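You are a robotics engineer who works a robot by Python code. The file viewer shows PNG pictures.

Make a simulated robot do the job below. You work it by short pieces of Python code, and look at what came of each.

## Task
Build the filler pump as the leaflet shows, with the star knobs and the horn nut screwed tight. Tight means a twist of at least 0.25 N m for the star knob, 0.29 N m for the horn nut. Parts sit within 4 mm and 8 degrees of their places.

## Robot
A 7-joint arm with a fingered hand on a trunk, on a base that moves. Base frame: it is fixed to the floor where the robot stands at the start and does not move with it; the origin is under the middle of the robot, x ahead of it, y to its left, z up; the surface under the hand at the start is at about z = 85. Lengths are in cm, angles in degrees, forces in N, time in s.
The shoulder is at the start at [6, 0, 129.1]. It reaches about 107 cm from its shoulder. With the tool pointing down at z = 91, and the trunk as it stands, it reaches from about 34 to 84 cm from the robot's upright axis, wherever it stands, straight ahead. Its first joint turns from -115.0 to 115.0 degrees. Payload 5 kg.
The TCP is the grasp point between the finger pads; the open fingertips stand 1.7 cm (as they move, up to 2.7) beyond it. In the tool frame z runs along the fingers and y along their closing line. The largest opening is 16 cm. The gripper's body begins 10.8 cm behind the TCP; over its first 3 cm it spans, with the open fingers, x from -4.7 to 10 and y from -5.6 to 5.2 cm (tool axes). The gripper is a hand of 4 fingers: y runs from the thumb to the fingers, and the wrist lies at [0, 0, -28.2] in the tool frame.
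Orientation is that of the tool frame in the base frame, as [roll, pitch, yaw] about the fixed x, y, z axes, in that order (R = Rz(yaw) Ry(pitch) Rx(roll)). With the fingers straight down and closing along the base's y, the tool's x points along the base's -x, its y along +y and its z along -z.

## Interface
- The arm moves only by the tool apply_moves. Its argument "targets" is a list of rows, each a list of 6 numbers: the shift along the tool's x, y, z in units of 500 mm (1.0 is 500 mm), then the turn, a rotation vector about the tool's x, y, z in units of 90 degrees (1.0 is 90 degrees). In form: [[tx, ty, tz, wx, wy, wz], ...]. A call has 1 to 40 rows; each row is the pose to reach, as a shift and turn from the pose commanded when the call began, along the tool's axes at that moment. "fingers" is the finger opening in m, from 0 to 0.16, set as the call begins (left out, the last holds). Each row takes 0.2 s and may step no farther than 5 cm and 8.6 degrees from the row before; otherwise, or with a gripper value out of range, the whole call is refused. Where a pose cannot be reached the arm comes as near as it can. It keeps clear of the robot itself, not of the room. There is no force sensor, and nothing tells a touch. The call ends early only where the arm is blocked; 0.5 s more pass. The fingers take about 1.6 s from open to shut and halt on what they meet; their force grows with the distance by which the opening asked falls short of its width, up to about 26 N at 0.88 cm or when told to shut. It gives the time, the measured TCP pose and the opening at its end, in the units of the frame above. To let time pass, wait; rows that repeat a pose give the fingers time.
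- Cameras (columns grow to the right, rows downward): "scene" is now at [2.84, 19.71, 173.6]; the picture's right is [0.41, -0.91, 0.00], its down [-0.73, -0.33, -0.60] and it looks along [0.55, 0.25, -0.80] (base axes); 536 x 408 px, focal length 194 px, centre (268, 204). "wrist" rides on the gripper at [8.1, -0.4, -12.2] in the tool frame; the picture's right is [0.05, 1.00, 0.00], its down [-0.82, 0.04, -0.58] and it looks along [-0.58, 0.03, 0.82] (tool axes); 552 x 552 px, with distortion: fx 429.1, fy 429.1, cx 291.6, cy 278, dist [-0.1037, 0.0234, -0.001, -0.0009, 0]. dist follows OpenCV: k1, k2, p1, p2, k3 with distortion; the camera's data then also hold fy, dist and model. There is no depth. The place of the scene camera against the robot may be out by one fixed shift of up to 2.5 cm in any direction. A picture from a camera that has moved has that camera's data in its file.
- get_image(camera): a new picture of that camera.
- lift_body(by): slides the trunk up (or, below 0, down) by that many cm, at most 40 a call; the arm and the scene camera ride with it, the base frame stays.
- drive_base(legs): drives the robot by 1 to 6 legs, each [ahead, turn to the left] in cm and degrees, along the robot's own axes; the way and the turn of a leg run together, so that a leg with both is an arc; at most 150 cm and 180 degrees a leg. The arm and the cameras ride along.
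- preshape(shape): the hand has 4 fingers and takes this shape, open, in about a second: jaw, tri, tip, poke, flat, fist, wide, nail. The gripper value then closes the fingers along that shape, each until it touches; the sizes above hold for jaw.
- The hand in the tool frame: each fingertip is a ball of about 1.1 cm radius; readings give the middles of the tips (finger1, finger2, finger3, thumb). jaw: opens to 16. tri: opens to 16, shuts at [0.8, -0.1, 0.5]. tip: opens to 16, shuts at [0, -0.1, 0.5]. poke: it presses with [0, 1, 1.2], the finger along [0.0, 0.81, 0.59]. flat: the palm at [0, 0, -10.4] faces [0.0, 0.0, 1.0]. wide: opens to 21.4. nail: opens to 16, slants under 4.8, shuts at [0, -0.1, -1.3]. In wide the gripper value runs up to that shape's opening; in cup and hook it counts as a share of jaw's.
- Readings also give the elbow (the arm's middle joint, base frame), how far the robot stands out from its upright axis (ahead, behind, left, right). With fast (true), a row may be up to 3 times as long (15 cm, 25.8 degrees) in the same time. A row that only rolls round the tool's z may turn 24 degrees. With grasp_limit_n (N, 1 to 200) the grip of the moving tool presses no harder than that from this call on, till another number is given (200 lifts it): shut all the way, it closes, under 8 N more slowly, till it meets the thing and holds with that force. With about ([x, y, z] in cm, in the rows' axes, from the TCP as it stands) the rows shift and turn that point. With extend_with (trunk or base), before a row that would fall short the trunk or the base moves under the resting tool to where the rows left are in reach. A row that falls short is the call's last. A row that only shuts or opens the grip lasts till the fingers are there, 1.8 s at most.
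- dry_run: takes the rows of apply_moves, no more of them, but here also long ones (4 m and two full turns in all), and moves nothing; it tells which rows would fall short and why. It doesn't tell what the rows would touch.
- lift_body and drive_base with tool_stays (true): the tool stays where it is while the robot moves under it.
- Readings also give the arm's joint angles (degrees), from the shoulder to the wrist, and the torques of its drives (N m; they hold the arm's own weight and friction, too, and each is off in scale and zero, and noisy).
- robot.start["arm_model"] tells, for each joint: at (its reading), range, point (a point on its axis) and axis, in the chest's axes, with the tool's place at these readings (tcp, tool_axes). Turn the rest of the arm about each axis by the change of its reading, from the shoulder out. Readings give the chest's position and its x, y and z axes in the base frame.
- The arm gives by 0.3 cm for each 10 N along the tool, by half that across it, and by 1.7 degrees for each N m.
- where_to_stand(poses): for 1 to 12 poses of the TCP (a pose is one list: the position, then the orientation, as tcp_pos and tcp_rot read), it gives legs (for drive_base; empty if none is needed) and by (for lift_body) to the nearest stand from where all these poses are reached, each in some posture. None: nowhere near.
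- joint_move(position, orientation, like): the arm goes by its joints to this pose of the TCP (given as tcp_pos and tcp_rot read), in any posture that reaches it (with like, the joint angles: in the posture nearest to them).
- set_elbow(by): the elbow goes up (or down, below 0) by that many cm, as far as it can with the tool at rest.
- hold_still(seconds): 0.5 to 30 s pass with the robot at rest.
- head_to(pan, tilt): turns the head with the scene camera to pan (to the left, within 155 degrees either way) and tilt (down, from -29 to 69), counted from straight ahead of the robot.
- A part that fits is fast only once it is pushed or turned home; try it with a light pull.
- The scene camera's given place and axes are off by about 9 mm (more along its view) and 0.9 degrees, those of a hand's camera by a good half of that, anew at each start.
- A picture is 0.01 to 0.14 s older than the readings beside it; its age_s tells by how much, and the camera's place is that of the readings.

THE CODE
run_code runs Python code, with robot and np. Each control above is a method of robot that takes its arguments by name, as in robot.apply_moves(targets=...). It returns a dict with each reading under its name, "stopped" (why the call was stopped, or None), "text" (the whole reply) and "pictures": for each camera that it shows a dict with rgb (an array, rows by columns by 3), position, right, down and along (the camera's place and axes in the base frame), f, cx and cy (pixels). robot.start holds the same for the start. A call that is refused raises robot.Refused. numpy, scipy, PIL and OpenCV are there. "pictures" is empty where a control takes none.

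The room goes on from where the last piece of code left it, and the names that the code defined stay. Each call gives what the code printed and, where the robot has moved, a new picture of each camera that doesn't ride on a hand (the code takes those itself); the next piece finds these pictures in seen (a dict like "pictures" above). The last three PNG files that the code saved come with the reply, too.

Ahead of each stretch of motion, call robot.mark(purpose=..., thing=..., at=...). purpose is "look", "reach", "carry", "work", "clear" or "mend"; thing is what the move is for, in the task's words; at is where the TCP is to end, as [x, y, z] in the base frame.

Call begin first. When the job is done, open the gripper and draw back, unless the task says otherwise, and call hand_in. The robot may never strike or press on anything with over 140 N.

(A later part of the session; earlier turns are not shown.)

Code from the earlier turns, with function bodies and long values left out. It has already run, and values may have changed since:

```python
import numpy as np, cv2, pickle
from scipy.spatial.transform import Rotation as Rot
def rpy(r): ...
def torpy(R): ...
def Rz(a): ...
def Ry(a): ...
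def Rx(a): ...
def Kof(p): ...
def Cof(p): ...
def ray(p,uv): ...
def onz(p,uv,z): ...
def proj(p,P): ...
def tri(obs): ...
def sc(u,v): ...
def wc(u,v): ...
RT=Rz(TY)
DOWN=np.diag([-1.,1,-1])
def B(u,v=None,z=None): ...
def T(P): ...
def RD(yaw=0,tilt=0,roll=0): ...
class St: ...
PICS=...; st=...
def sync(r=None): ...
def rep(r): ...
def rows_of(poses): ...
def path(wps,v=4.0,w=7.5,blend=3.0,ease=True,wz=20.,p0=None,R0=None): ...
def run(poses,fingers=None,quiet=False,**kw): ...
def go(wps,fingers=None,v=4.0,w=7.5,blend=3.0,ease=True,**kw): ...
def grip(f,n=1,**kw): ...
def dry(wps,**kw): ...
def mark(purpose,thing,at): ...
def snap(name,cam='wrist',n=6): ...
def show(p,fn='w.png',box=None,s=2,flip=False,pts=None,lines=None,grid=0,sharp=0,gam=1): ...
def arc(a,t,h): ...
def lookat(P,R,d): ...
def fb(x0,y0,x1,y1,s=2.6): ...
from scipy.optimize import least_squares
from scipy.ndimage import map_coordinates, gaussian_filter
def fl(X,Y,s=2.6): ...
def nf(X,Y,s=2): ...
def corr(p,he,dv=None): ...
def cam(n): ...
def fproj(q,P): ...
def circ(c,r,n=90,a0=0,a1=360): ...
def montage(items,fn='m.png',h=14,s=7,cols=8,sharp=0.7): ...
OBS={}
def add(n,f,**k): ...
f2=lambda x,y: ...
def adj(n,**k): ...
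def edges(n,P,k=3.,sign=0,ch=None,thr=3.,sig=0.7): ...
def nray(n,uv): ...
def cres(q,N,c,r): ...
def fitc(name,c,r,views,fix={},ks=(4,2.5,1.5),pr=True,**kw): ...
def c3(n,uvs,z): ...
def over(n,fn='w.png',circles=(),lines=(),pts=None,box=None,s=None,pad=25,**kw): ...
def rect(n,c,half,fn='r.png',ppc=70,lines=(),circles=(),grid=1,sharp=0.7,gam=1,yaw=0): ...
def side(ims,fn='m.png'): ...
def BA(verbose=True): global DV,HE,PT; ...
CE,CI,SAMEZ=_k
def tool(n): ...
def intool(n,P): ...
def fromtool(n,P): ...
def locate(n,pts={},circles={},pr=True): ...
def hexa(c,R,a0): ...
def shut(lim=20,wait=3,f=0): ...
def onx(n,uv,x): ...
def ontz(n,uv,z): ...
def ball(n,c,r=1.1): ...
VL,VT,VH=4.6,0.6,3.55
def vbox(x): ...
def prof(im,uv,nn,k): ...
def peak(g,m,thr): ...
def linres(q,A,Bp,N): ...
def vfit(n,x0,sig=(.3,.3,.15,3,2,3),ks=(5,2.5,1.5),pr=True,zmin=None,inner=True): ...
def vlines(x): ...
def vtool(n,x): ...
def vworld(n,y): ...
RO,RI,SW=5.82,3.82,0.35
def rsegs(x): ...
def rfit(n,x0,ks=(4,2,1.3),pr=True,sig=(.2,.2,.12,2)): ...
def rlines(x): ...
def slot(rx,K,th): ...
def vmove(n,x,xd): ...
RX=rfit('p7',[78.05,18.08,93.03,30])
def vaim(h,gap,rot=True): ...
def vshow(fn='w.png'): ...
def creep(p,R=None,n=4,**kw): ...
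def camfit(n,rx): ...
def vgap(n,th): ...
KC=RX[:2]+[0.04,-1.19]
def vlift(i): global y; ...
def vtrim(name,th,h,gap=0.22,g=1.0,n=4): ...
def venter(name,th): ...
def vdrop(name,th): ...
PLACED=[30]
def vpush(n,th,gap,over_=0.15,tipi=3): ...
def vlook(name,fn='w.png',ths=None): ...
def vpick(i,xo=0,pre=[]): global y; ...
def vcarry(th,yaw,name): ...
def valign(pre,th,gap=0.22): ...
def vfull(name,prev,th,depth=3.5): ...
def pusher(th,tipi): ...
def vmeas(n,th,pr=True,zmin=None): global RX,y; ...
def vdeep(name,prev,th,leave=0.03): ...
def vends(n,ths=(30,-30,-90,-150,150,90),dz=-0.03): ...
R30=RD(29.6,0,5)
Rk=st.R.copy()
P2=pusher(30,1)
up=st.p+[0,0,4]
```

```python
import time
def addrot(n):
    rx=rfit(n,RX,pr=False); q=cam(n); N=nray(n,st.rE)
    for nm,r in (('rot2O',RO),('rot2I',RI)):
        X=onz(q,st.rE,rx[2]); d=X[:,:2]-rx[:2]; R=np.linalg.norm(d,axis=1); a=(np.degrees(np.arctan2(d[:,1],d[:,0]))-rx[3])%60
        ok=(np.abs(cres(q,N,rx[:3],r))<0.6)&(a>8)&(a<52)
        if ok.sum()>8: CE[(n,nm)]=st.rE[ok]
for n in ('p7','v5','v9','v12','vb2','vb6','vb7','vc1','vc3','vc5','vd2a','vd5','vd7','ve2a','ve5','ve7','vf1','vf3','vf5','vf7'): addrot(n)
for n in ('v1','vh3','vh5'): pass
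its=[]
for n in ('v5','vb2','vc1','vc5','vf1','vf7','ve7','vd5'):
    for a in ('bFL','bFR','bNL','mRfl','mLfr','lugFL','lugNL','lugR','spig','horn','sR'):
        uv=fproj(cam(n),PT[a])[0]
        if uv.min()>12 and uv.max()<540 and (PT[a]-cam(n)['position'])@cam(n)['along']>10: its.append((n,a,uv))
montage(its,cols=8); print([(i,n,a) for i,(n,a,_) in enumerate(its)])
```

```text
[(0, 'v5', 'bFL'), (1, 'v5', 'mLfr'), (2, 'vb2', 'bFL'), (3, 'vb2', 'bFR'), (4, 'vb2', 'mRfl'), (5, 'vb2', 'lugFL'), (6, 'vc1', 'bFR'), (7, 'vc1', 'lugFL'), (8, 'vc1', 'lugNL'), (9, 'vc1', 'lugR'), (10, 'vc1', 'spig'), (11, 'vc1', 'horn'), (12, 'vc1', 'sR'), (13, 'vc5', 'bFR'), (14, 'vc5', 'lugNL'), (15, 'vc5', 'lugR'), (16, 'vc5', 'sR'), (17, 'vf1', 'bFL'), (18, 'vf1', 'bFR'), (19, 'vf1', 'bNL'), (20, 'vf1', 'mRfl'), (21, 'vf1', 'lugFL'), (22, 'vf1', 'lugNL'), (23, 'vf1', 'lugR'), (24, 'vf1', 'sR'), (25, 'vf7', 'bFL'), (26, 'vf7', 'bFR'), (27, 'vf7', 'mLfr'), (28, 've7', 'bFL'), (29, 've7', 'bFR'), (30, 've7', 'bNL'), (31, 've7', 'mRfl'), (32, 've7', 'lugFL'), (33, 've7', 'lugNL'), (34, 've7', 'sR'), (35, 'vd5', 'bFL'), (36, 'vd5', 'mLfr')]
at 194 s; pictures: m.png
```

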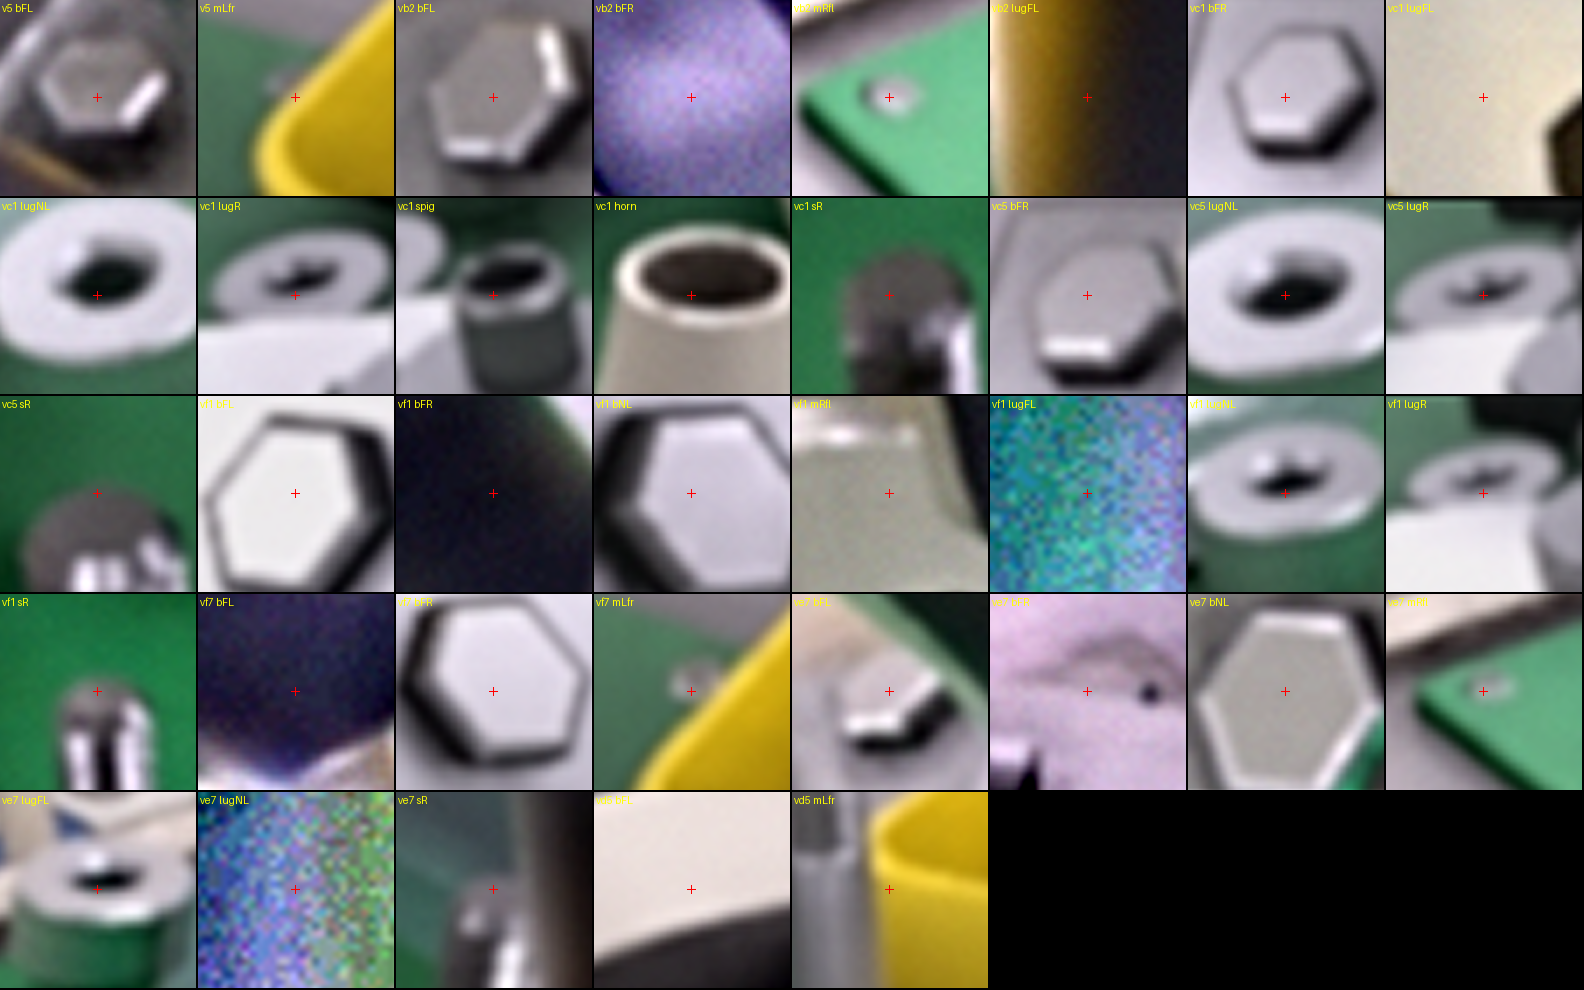

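```python
offs={0:(5,-12),2:(5,-5),4:(2,-2),6:(10,-13),8:(8,-20),9:(7,-18),10:(15,-18),11:(18,-19),13:(13,5),14:(6,-7),17:(-12,12),19:(31,7),22:(4,-15),23:(2,-15),26:(14,-17),27:(3,-8),30:(6,9),31:(6,-4),32:(8,-12)}
for i,o in offs.items():
    n,a,uv=its[i]; OBS[(n,a)]=uv-np.array(o)/7
t0=time.time(); BA(); print(time.time()-t0)
```

```text
HE [-0.08 -0.4   0.11  0.06 -0.29  0.26] sd [0.02 0.08 0.11 0.03 0.03 0.04] cost 210.77215640335564
L1 [ 0.02 -0.02 -0.   -0.01 -0.01 -0.  ]
L2 [-0.03  0.01 -0.02  0.01  0.01 -0.01]
p1 [-0.04 -0.02 -0.03  0.02  0.04 -0.01]
p3 [-0.03 -0.02  0.03  0.   -0.01  0.  ]
p7 [ 0.13 -0.01 -0.05 -0.   -0.01 -0.  ]
v12 [ 0.   -0.   -0.02  0.01 -0.    0.  ]
v5 [-0.   -0.01 -0.   -0.    0.03  0.03]
v9 [-0.1  -0.    0.03  0.01  0.   -0.  ]
vb2 [-0.04  0.04  0.07  0.01  0.02 -0.04]
vb6 [ 0.03 -0.03  0.05  0.   -0.    0.  ]
vb7 [ 0.09  0.01  0.07  0.01 -0.01 -0.01]
vc1 [ 0.07  0.08 -0.09 -0.    0.02 -0.02]
vc3 [-0.04  0.02  0.05  0.01  0.01  0.01]
vc5 [-0.02 -0.02  0.05  0.01 -0.01  0.03]
vd2a [ 0.04  0.03  0.04 -0.01  0.    0.  ]
vd5 [-0.02 -0.1   0.04  0.02  0.02 -0.01]
vd7 [ 0.03 -0.   -0.07  0.01 -0.02  0.  ]
ve2a [-0.    0.11 -0.08  0.02  0.01  0.01]
ve5 [0.01 0.04 0.   0.01 0.   0.  ]
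ve7 [ 0.04  0.02 -0.06  0.03 -0.01  0.01]
vf1 [ 0.03 -0.06 -0.11  0.01  0.03 -0.02]
vf3 [-0.08  0.01 -0.03  0.02  0.   -0.01]
vf5 [-0.03 -0.04 -0.13  0.03  0.01 -0.  ]
vf7 [-0.1   0.01 -0.03  0.03  0.02 -0.03]
w0 [-0.09  0.01  0.   -0.05  0.    0.01]
w1 [ 0.03 -0.07  0.05 -0.05 -0.03  0.05]
w2 [-0.03 -0.04 -0.05 -0.02  0.03 -0.03]
w3 [ 0.06  0.02  0.01 -0.   -0.05  0.  ]
w4 [-0.02  0.03  0.02 -0.01  0.01  0.03]
w5 [ 0.02  0.1   0.07  0.04 -0.04 -0.01]
w6 [ 0.01 -0.07 -0.04  0.02  0.02 -0.01]
w7 [ 0.01  0.05  0.1  -0.03 -0.11  0.  ]
w8 [ 0.08 -0.04  0.1  -0.05  0.01  0.03]
  big ('w0', 'bFL') [0.71 0.16]
  big ('w5', 'rC') [0.31 0.9 ]
  big ('w5', 'rF') [0.72 0.07]
  big ('w7', 'pin') [ 0.19 -1.15]
bFL [89.61 28.36 86.13]
bFR [89.53  5.32 86.13]
bNL [66.58 28.45 86.14]
brass [64.96 41.3  89.11]
horn [72.95 -5.07 96.54]
lugFL [98.44 -6.47 87.87]
lugNL [82.39 -6.38 87.86]
lugR [ 90.34 -23.69  87.88]
mLfl [102.55  70.99  85.5 ]
mLfr [102.19  33.65  85.5 ]
mLnr [59.06 33.87 85.49]
mRfl [100.55  -0.15  85.52]
mRfr [100.41 -35.38  85.5 ]
pin [78.09 16.89 91.71]
rA [72.24 55.46 90.02]
rB [72.05 54.8  90.03]
rC [68.49 50.99 90.03]
rD [67.84 50.78 90.02]
rE [70.69 60.42 90.02]
rF [70.2  60.91 90.02]
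rG [65.13 62.09 90.03]
rH [64.44 61.89 90.02]
sR [77.93  6.41 96.23]
spig [ 86.15 -16.14  91.32]
rotO [66.48 56.45 90.07  5.82]
rotI [66.47 56.46 90.06  3.81]
hexR [78.08 18.1  89.3   1.98]
ringO [92.69 42.81 88.81  9.03]
ringI [92.7  42.82 89.09  7.14]
gasO [92.79 61.83 87.14  8.79]
gasI [92.79 61.85 87.08  7.56]
brassO [64.96 41.27 89.11  2.35]
rot2O [78.03 18.09 92.97  5.81]
rot2I [78.03 18.09 92.96  3.81]
62.16262340545654
at 194 s; pictures: none, as the robot has not moved
```

```python
RX=np.array([78.03,18.09,92.97,29.5]); KC=RX[:2]+[0.05,-1.19]
c=CI['ringI']
mark('reach','pump ring',B(c[0],c[1],88.5))
r=robot.preshape(shape='wide'); rep(r); print(r['fingertips'])
go([(B(c[0],c[1],100),RD(45)),(B(c[0],c[1],94),RD(45))],fingers=None,blend=2.5); print(st.last['fingertips'])
snap('r1'); over('r1','w.png',['ringO','ringI','gasO'],box=(0,0,552,552),s=2.3)
```

```text
t=194.8 T [85.85 19.64 99.7 ] err [ 0.11 -0.16  0.2 ] rot err [-0.1   0.17 -0.1 ] w 16.43 stop None
   q [  35.2   48.9   36.    96.9  -45.5   55.7 -115.6] tau [ -0.51 -25.63   5.9   -7.85   0.09   0.02   0.06]
[[3.07, 11.91, -1.21], [0.03, 11.55, -0.94], [-3.07, 11.51, -0.63], [0.04, -11.58, -1.19]]
t=197.4 T [92.9  42.74 94.1 ] err [ 0.2  -0.09  0.1 ] rot err [-0.14  0.28  0.1 ] w 21.28 stop None
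   q [   5.7   64.    33.1   73.4  -54.6   62.8 -111.9] tau [  1.34 -30.98   6.44  -8.31   0.04   0.12   0.03]
[[3.07, 11.91, -1.21], [0.0, 11.73, -1.21], [-3.02, 11.67, -1.14], [-0.02, -12.03, -1.56]]
at 197 s; pictures: scene, w.png
```

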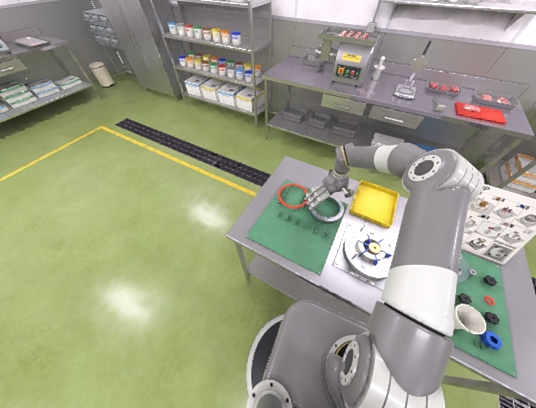

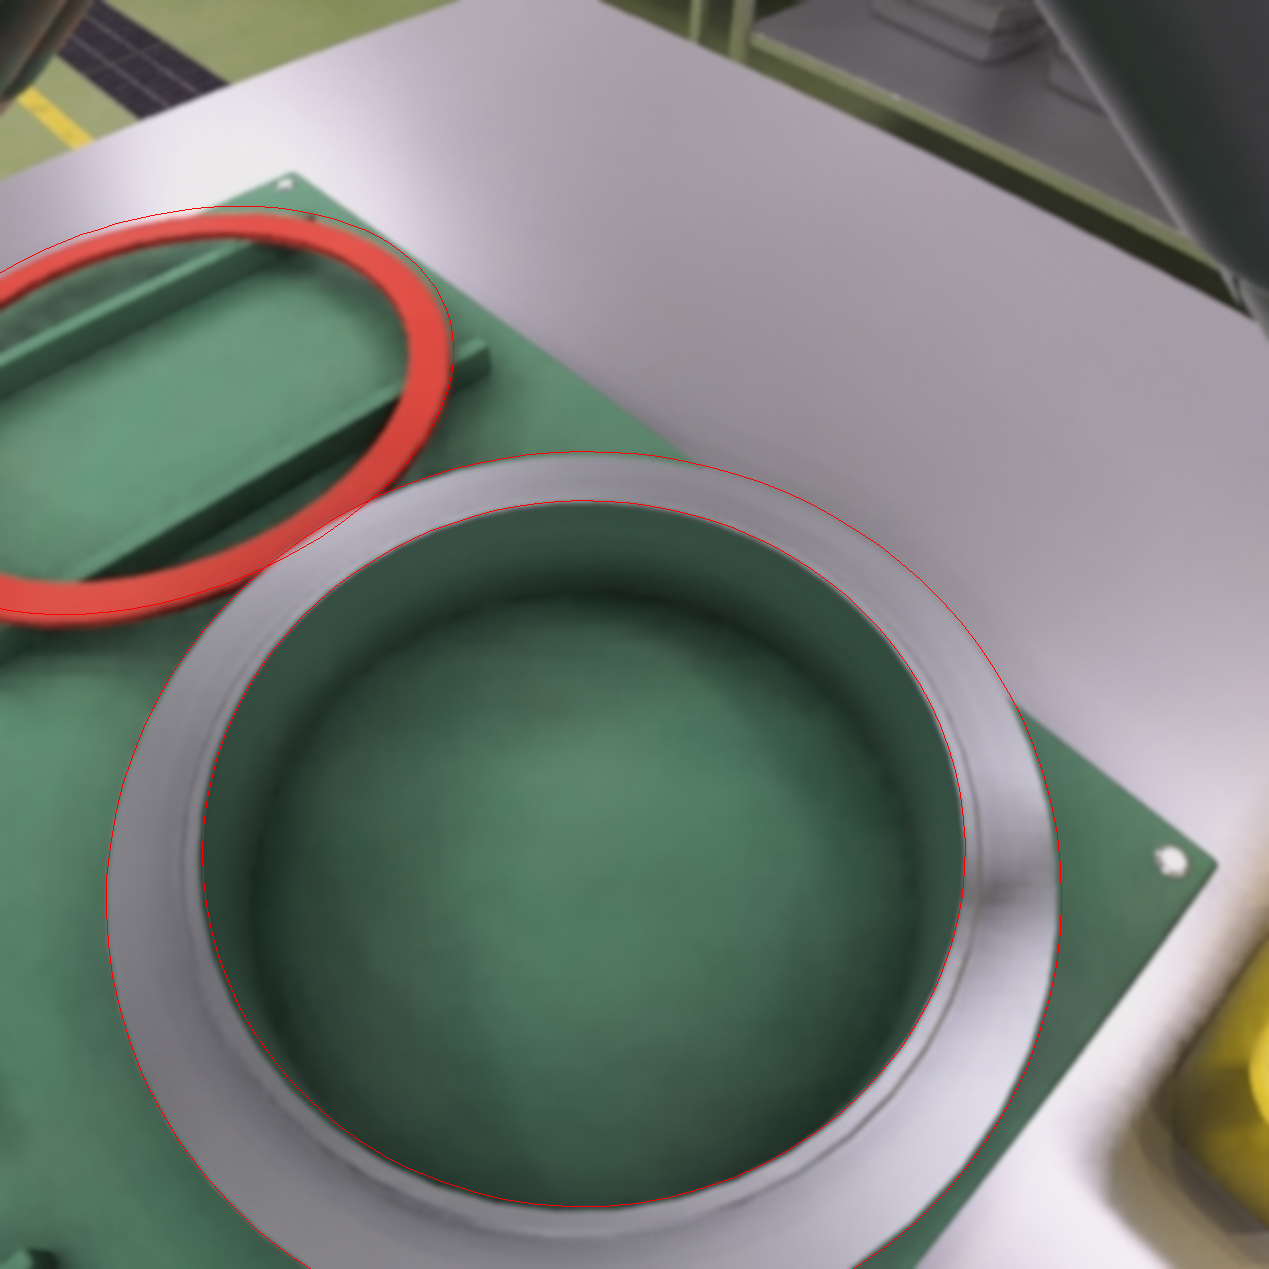

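```python
locate('r1',pts={'mLfr':fl(1171,861,2.3),'mLfl':fl(285,183,2.3)},circles={'ringI':None})
t,R=tool('r1'); c=CI['ringI']; print(intool('r1',c))
go([(st.p+B(c[0]-t[0],c[1]-t[1],0)*0.8+[0,0,88.0-st.p[2]],st.R)],v=2)
shut(200,4)
snap('r2'); x=fitc('tmp',CI['ringI'][:3],7.14,{'r2':None},fix={'r':7.14},ks=(4,2,1.5)); print(intool('r2',x))
over('r2','w.png',['tmp'],box=(0,0,552,552),s=2.3)
```

```text
dv r1 [ 0.08  0.   -0.01  0.09 -0.01 -0.36]
[0.12 0.17 4.96]
t=198.8 T [92.49 42.78 87.96] err [-0.04 -0.07 -0.04] rot err [-0.14  0.28  0.1 ] w 21.28 stop None
   q [   4.8   69.9   32.2   71.8  -56.4   58.2 -108.9] tau [ -0.11 -31.73   6.34  -7.99   0.     0.03   0.09]
200.7 17.86 [[3.06, 9.44, 0.41], [-0.02, 10.2, 0.06], [-2.99, 9.53, 0.37], [-0.04, -10.49, -0.41]]
201.2 17.8 [[2.96, 9.28, 0.53], [0.04, 9.76, 0.1], [-3.01, 9.37, 0.38], [0.02, -10.24, -0.17]]
201.7 17.76 [[2.96, 9.28, 0.53], [0.04, 9.76, 0.1], [-3.01, 9.37, 0.38], [0.02, -10.24, -0.17]]
tmp [92.673, 42.829, 89.292, 7.14] {'r2': (87, 87, 0.16)}
[-0.07 -0.16 -1.1 ]
at 202 s; pictures: scene, w.png
```

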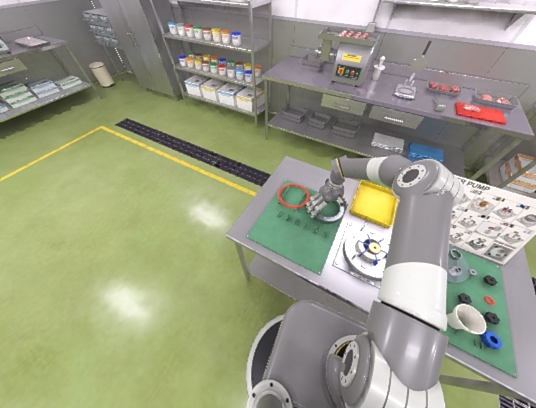

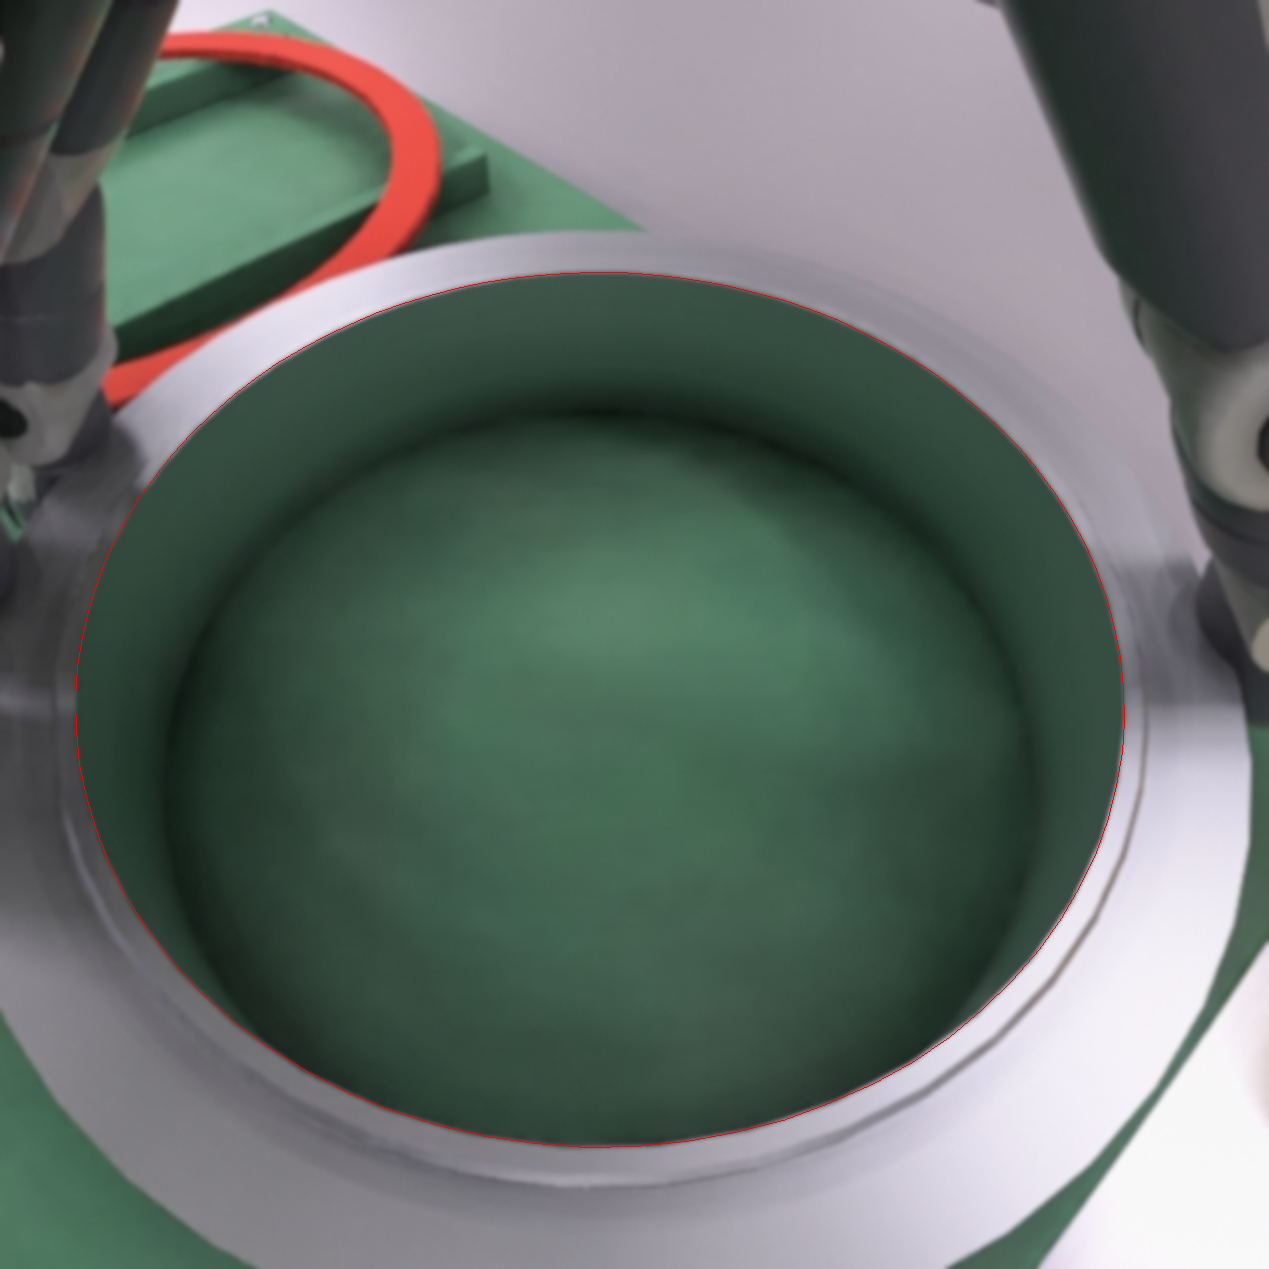

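```python
helpers9=r'''
def tR(x): return Rot.from_rotvec([x[3],x[4],0],degrees=True).as_matrix()
def tcirc(x,r,dz=0,n=90,a0=0,a1=360): return circ([0,0,dz],r,n,a0,a1)@tR(x).T+x[:3]
def tcres(q,N,x,r,dz):
    R=tR(x); q2=dict(f=q['f'],position=(q['position']-x[:3])@R,right=q['right']@R,down=q['down']@R,along=q['along']@R)
    return cres(q2,N,np.array([0,0,dz]),r)
def tfit(n,x0,cs,ks=(4,2,1.5),sig=(1,1,1,5,5),pr=True,**kw):
    "x: u,v,z,tilt about u, tilt about v; cs: [(r,dz,arcs)]"
    q=cam(n); x0=np.array(x0,float); x=x0.copy()
    for k in ks:
        E=[(r,dz,nray(n,e)) for r,dz,ar in cs for e in [np.vstack([edges(n,tcirc(x,r,dz,max(6,int((a1-a0)/4)),a0,a1),k,**kw) for a0,a1 in (ar or [(0,356)])])] if len(e)>2]
        x=least_squares(lambda x:np.concatenate([tcres(q,N,x,r,dz)/.3*np.sqrt(min(1,12/len(N))) for r,dz,N in E]+[(x-x0)/np.array(sig)]),x,loss='cauchy',f_scale=.6).x
    if pr: print('fit',n,np.round(x,3).tolist(),[(len(N),round(float(np.median(np.abs(tcres(q,N,x,r,dz)))),2)) for r,dz,N in E])
    return x
def ttool(n,x):
    t,R=tool(n); return (x[:3]-t)@R, tR(x)[:,2]@R
def tworld(n,y):
    t,R=tool(n); a=R@y[1]; return np.r_[t+R@y[0],np.degrees(-np.arcsin(a[1])),np.degrees(np.arcsin(a[0]))]
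def level(y,yaw):
    "tool orientation (base frame) that holds the part's axis y[1] upright"
    R=Rz(yaw)@DOWN; a=R@y[1]; v=np.cross(a,[0,0,1.]); return RT@Rot.from_rotvec(v).as_matrix()@R
'''
open('h9.py','w').write(helpers9); exec(helpers9)
x=tfit('r2',[92.68,42.83,89.25,0,0],[(7.14,0,None)]); yr=ttool('r2',x); print(yr)
mark('carry','pump ring',B(78.1,16.9,92))
go([(st.p+[0,0,3.5],st.R)],v=1.5); print(st.last['fingertips'])
snap('r3'); x=tfit('r3',tworld('r3',yr),[(7.14,0,None)],ks=(8,4,2,1.5)); yr=ttool('r3',x); print(yr)
over('r3','w.png',lines=[tcirc(x,7.14),tcirc(x,7.14,-3.7),tcirc(x,9.03,-.28)],box=(0,0,552,552),s=2.3)
```

```text
fit r2 [92.664, 42.837, 89.29, -0.137, -0.152] [(87, 0.11)]
(array([-0.07, -0.15, -1.1 ]), array([ 0.,  0., -1.]))
t=202.9 T [92.55 42.85 91.62] err [0.02 0.01 0.12] rot err [-0.14  0.28  0.1 ] w 17.73 stop None
   q [   5.5   66.1   32.9   73.4  -55.5   60.7 -110.3] tau [ -0.32 -35.56   8.03 -11.18   0.12   0.04   0.02]
[[2.96, 9.28, 0.53], [0.04, 9.76, 0.1], [-3.01, 9.37, 0.38], [0.02, -10.24, -0.17]]
fit r3 [92.816, 42.875, 92.674, 0.068, 0.031] [(82, 0.1)]
(array([-0.07, -0.14, -1.05]), array([ 0.,  0., -1.]))
at 203 s; pictures: scene, w.png
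```

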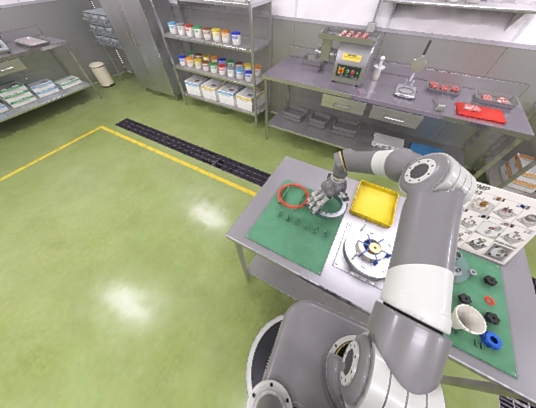

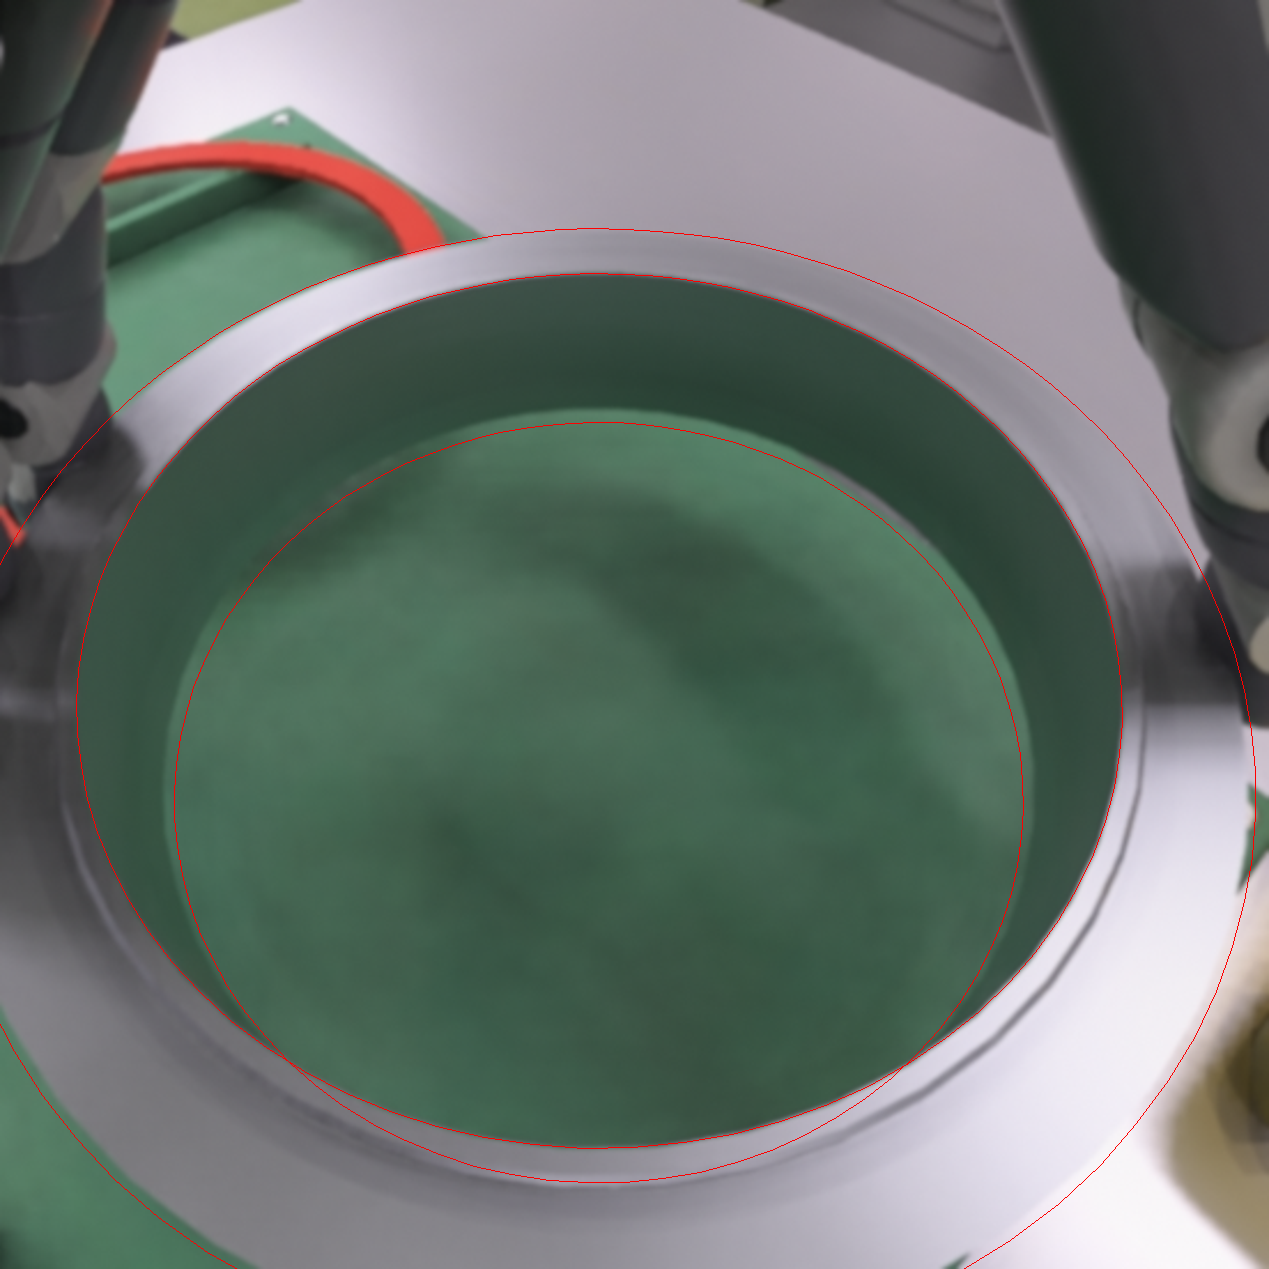

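```python
Rp=level(yr,20); pp=B(*KC,97.1)-Rp@yr[0]
P=path([(st.p+[0,0,7],st.R),(B(87,33,102),RD(35)),(pp+[0,0,6],Rp),(pp+[0,0,1.2],Rp)],blend=2.5,v=3.4,ease=False)
run([((st.p+P[0][0])/2,st.R)]+P+[(pp+[0,0,.4],Rp),(pp,Rp)]); print(st.last['fingertips'])
snap('r4'); x=tfit('r4',tworld('r4',yr),[(7.14,0,None)]); yr=ttool('r4',x); print(yr); rx=rfit('r4',RX); print('ring - cam',x[:2]-(KC-RX[:2]+rx[:2]),'bottom above',x[2]-3.7-rx[2]); vends('r4')
over('r4','w.png',lines=[tcirc(x,7.14),tcirc(x,7.14,-3.35)]+rlines(rx),box=(0,0,552,552),s=2.3)
```

```text
t=207.3 T [78.06 16.95 96.04] err [ 0.09 -0.06 -0.01] rot err [-0.21  0.22  0.1 ] w 17.71 stop None
   q [ 35.   42.3  29.6 114.4 -47.6  38.8 -94.4] tau [ -0.25 -25.74   5.2   -7.74   0.05   0.09  -0.12]
[[3.03, 9.24, 0.47], [0.04, 9.76, 0.1], [-3.01, 9.37, 0.38], [0.02, -10.24, -0.17]]
fit r4 [78.141, 16.703, 97.043, 0.056, 0.083] [(85, 0.11)]
(array([-0.08, -0.16, -1.04]), array([ 0.01, -0.  , -1.  ]))
rotor [78.04, 18.127, 92.948, 29.409, 0.004] segs 12 8 med 0.09
ring - cam [ 0.05 -0.23] bottom above 0.39527403011965134
r4 {30: [-0.08, None], -30: [-0.04, None], -90: [-0.04, None], -150: [0.14, None], 150: [None, None], 90: [-0.02, None]}
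at 207 s; pictures: scene, w.png
```

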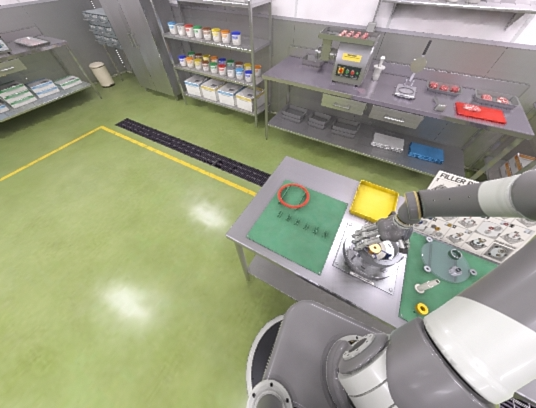

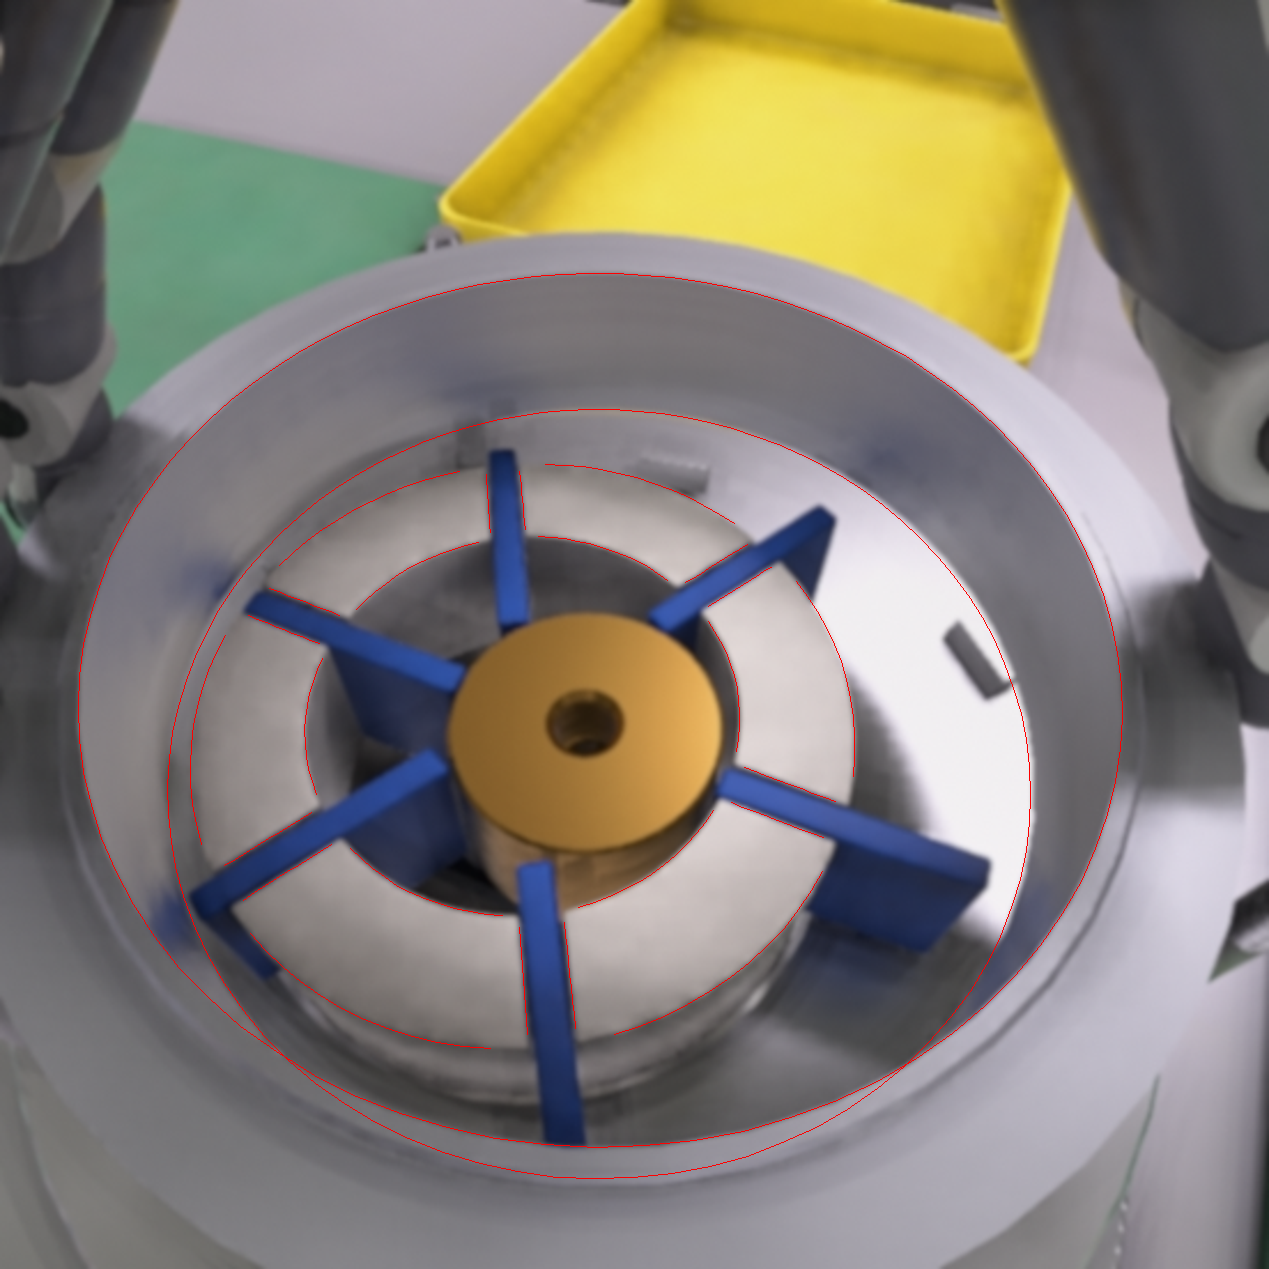

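```python
def rmeas(n):
    global yr
    snap(n); x=tfit(n,tworld(n,yr),[(7.14,0,None)]); yr=ttool(n,x); rx=rfit(n,RX); d=x[:2]-(KC-RX[:2]+rx[:2]); print('ring - cam',d,'bottom above %.2f'%(x[2]-3.7-rx[2]),yr[0]); st.rx=(x,rx); return d,x[2]-3.7-rx[2]
creep(st.p+B(-0.08,0.21,-0.35),n=5); d,h=rmeas('r5')
```

```text
t=208.6 T [77.76 17.08 95.91] err [-0.13 -0.14  0.21] rot err [-0.21  0.22  0.1 ] w 17.59 stop None
   q [ 34.6  42.4  29.4 114.7 -47.7  38.3 -93.6] tau [ -0.12 -25.55   5.3   -8.02   0.    -0.19  -0.03]
fit r5 [77.93, 16.943, 96.803, -0.196, 0.163] [(87, 0.1)]
rotor [77.996, 18.042, 92.91, 29.458, 0.004] segs 12 8 med 0.1
ring - cam [-0.12  0.09] bottom above 0.19 [-0.08 -0.15 -1.06]
at 209 s; pictures: scene
```

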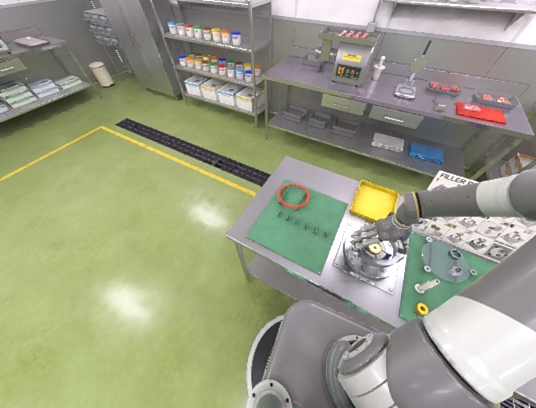

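```python
creep(st.p+B(0.05,-0.07,-1.0),n=6); d,h=rmeas('r6'); print(st.last['fingertips'])
x,rx=st.rx; over('r6','w.png',lines=[tcirc(x,7.14)],box=(0,60,552,552),s=2.3)
```

```text
t=210.3 T [77.99 17.2  94.84] err [0.06 0.05 0.14] rot err [-0.21  0.22  0.1 ] w 17.59 stop None
   q [ 33.9  43.6  28.5 114.2 -48.3  37.3 -92.8] tau [  0.29 -24.61   6.25  -7.91   0.19   0.26   0.01]
fit r6 [78.177, 16.935, 95.818, -0.218, 0.175] [(85, 0.1)]
rotor [78.173, 18.071, 92.989, 29.52, 0.004] segs 12 9 med 0.12
ring - cam [-0.05  0.05] bottom above -0.87 [-0.08 -0.15 -1.06]
[[3.03, 9.24, 0.47], [0.05, 9.84, 0.26], [-3.01, 9.37, 0.38], [0.02, -10.24, -0.17]]
at 210 s; pictures: scene, w.png
```

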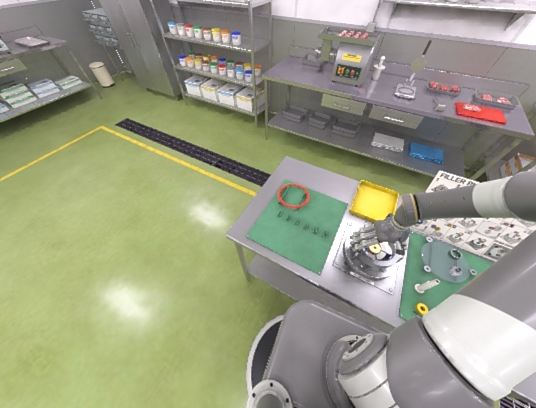

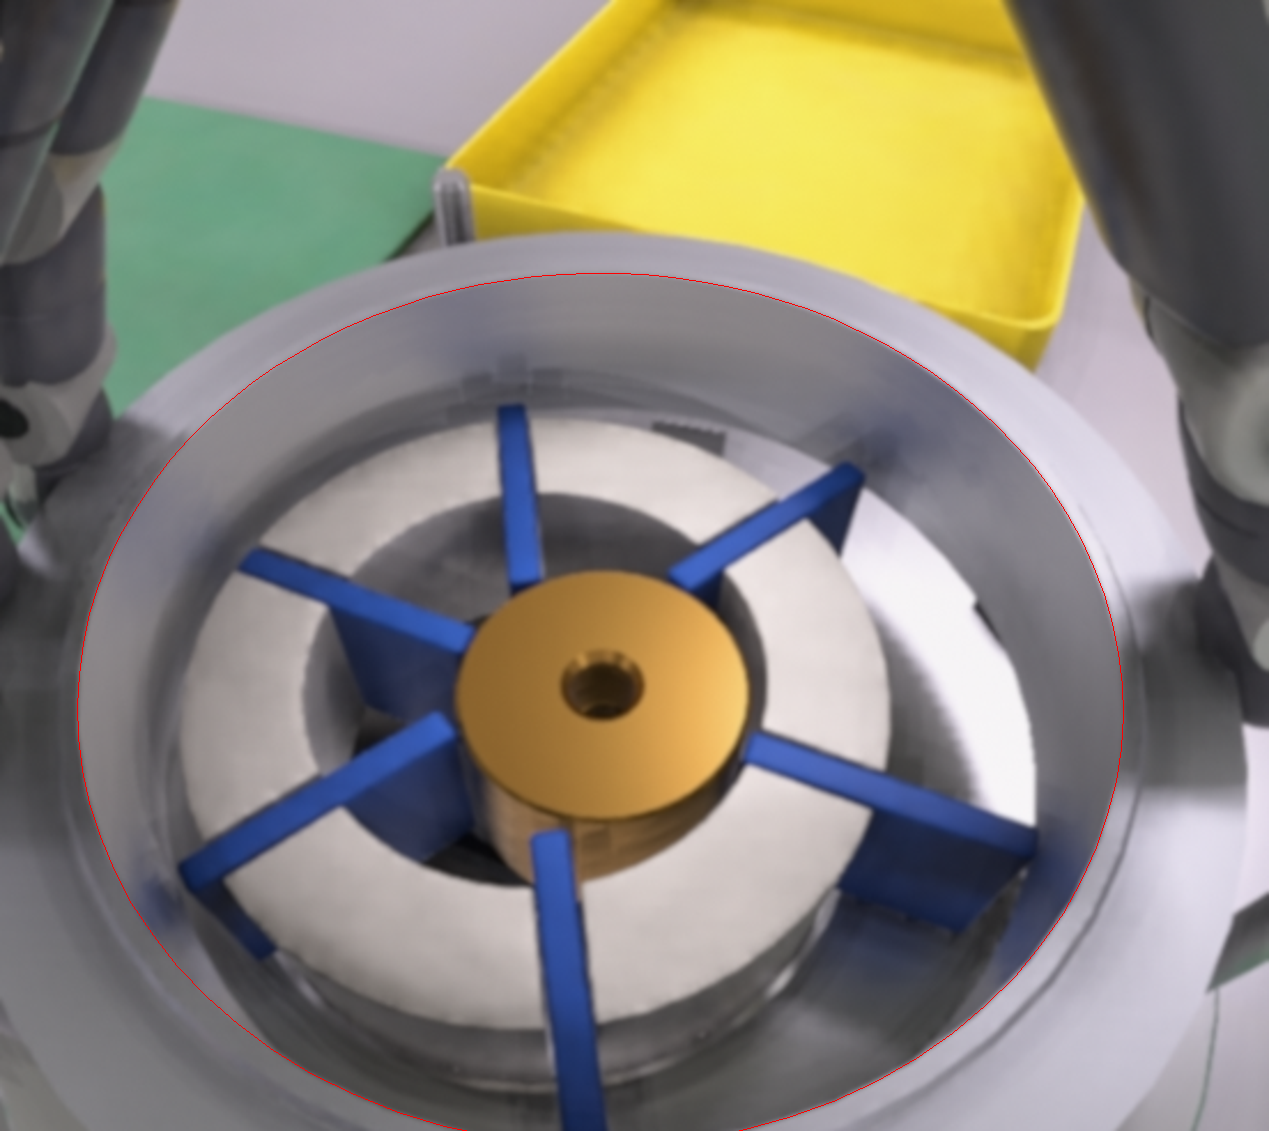

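```python
p=st.p.copy(); dd=B(0.03,-0.03,0)
run([(p+dd*min(1,z)+[0,0,-z],st.R) for z in (.25,.7,1.2,1.65,2.0,2.25,2.45,2.65,2.85,3.0)]); d,h=rmeas('r7'); print(st.last['fingertips'])
x,rx=st.rx; over('r7','w.png',lines=[tcirc(x,7.14)],box=(0,0,552,552),s=2.3)
```

```text
t=212.4 T [77.85 16.94 92.01] err [-0.12 -0.18  0.31] rot err [0.05 0.1  0.4 ] w 17.42 stop None
   q [ 32.2  46.8  26.1 113.4 -49.7  34.3 -90.3] tau [  1.15 -22.77   4.14  -6.55   0.13  -0.24  -0.01]
fit r7 [78.0, 16.886, 93.138, -0.183, 0.159] [(85, 0.12)]
rotor [78.007, 18.111, 93.03, 29.361, 0.006] segs 12 11 med 0.11
ring - cam [-0.06 -0.03] bottom above -3.59 [-0.08 -0.17 -1.06]
[[3.03, 9.24, 0.47], [-0.02, 9.79, 0.22], [-2.96, 9.3, 0.51], [0.02, -10.24, -0.17]]
at 212 s; pictures: scene, w.png
```

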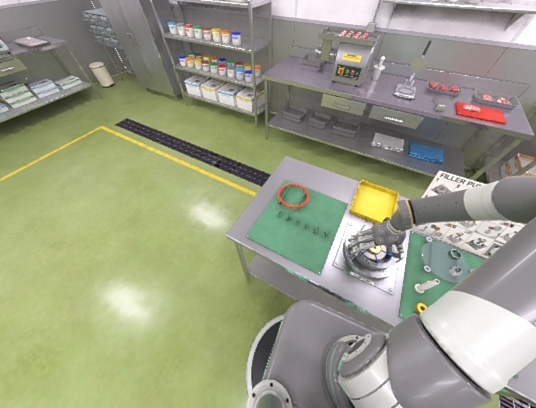

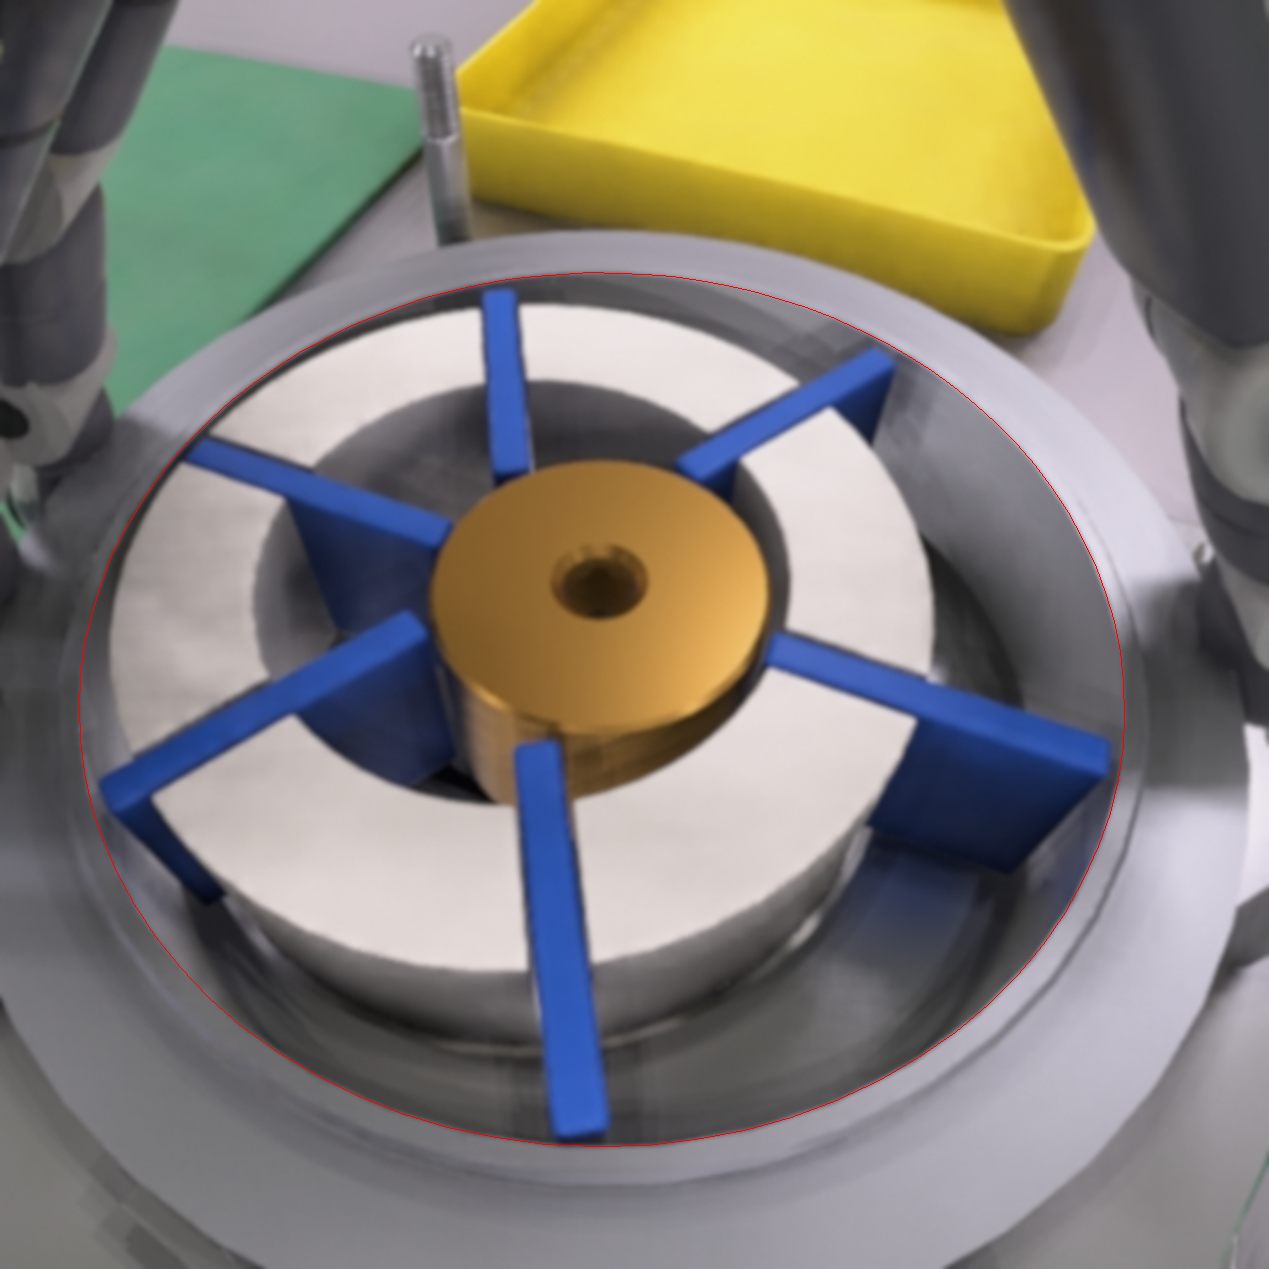

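```python
mark('clear','pump ring',st.p+[0,0,8])
r=run([(st.p+[0,0,0.25],st.R)]*2,fingers=20.2); print(r['fingertips'])
go([(st.p+[0,0,7],st.R)],v=3.5); snap('r8')
x=tfit('r8',[78.05,16.88,93.1,0,0],[(7.14,0,None)]); rx=rfit('r8',RX)
mark('reach','O-ring',B(92.8,61.8,86.8))
go([(B(84,35,101),RD(20)),(B(92.8,61.8,99),RD(20)),(B(92.8,61.8,93),RD(20))],blend=4); print(st.last['fingertips'])
snap('o1'); over('r8','a.png',lines=[tcirc(x,7.14)],box=(0,0,552,552),s=2); show('o1','b.png',flip=True,s=2.3)
```

```text
t=213.3 T [77.87 16.93 91.99] err [-0.09 -0.2   0.04] rot err [-0.08  0.16  0.2 ] w 19.26 stop None
   q [ 32.1  46.7  26.  113.4 -49.7  34.2 -90.2] tau [ -0.07 -24.23   4.49  -5.78   0.04  -0.03   0.02]
[[2.99, 10.14, 0.05], [-0.03, 10.39, -0.48], [-3.03, 10.14, 0.02], [-0.02, -11.06, -0.8]]
t=214.7 T [78.02 16.89 99.11] err [ 0.06 -0.24  0.16] rot err [-0.18  0.13  0.2 ] w 20.22 stop None
   q [ 36.8  38.9  31.9 114.8 -45.5  42.  -97.6] tau [  0.31 -21.66   4.48  -7.25  -0.04   0.02  -0.07]
fit r8 [78.046, 16.866, 93.11, -0.102, 0.075] [(85, 0.09)]
rotor [78.038, 18.096, 92.945, 29.512, 0.01] segs 12 12 med 0.09
t=218.2 T [92.84 61.71 93.05] err [ 0.04 -0.09  0.05] rot err [-0.06 -0.13  0.2 ] w 20.22 stop None
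   q [-17.5  76.7  27.7  43.  -51.7  76.9 -88.6] tau [  0.99 -35.57   3.87 -10.65   0.09   0.02   0.06]
[[2.95, 11.2, -0.86], [0.03, 11.05, -0.79], [-3.05, 11.25, -0.75], [-0.03, -11.28, -1.0]]
at 218 s; pictures: scene, a.png, b.png
```

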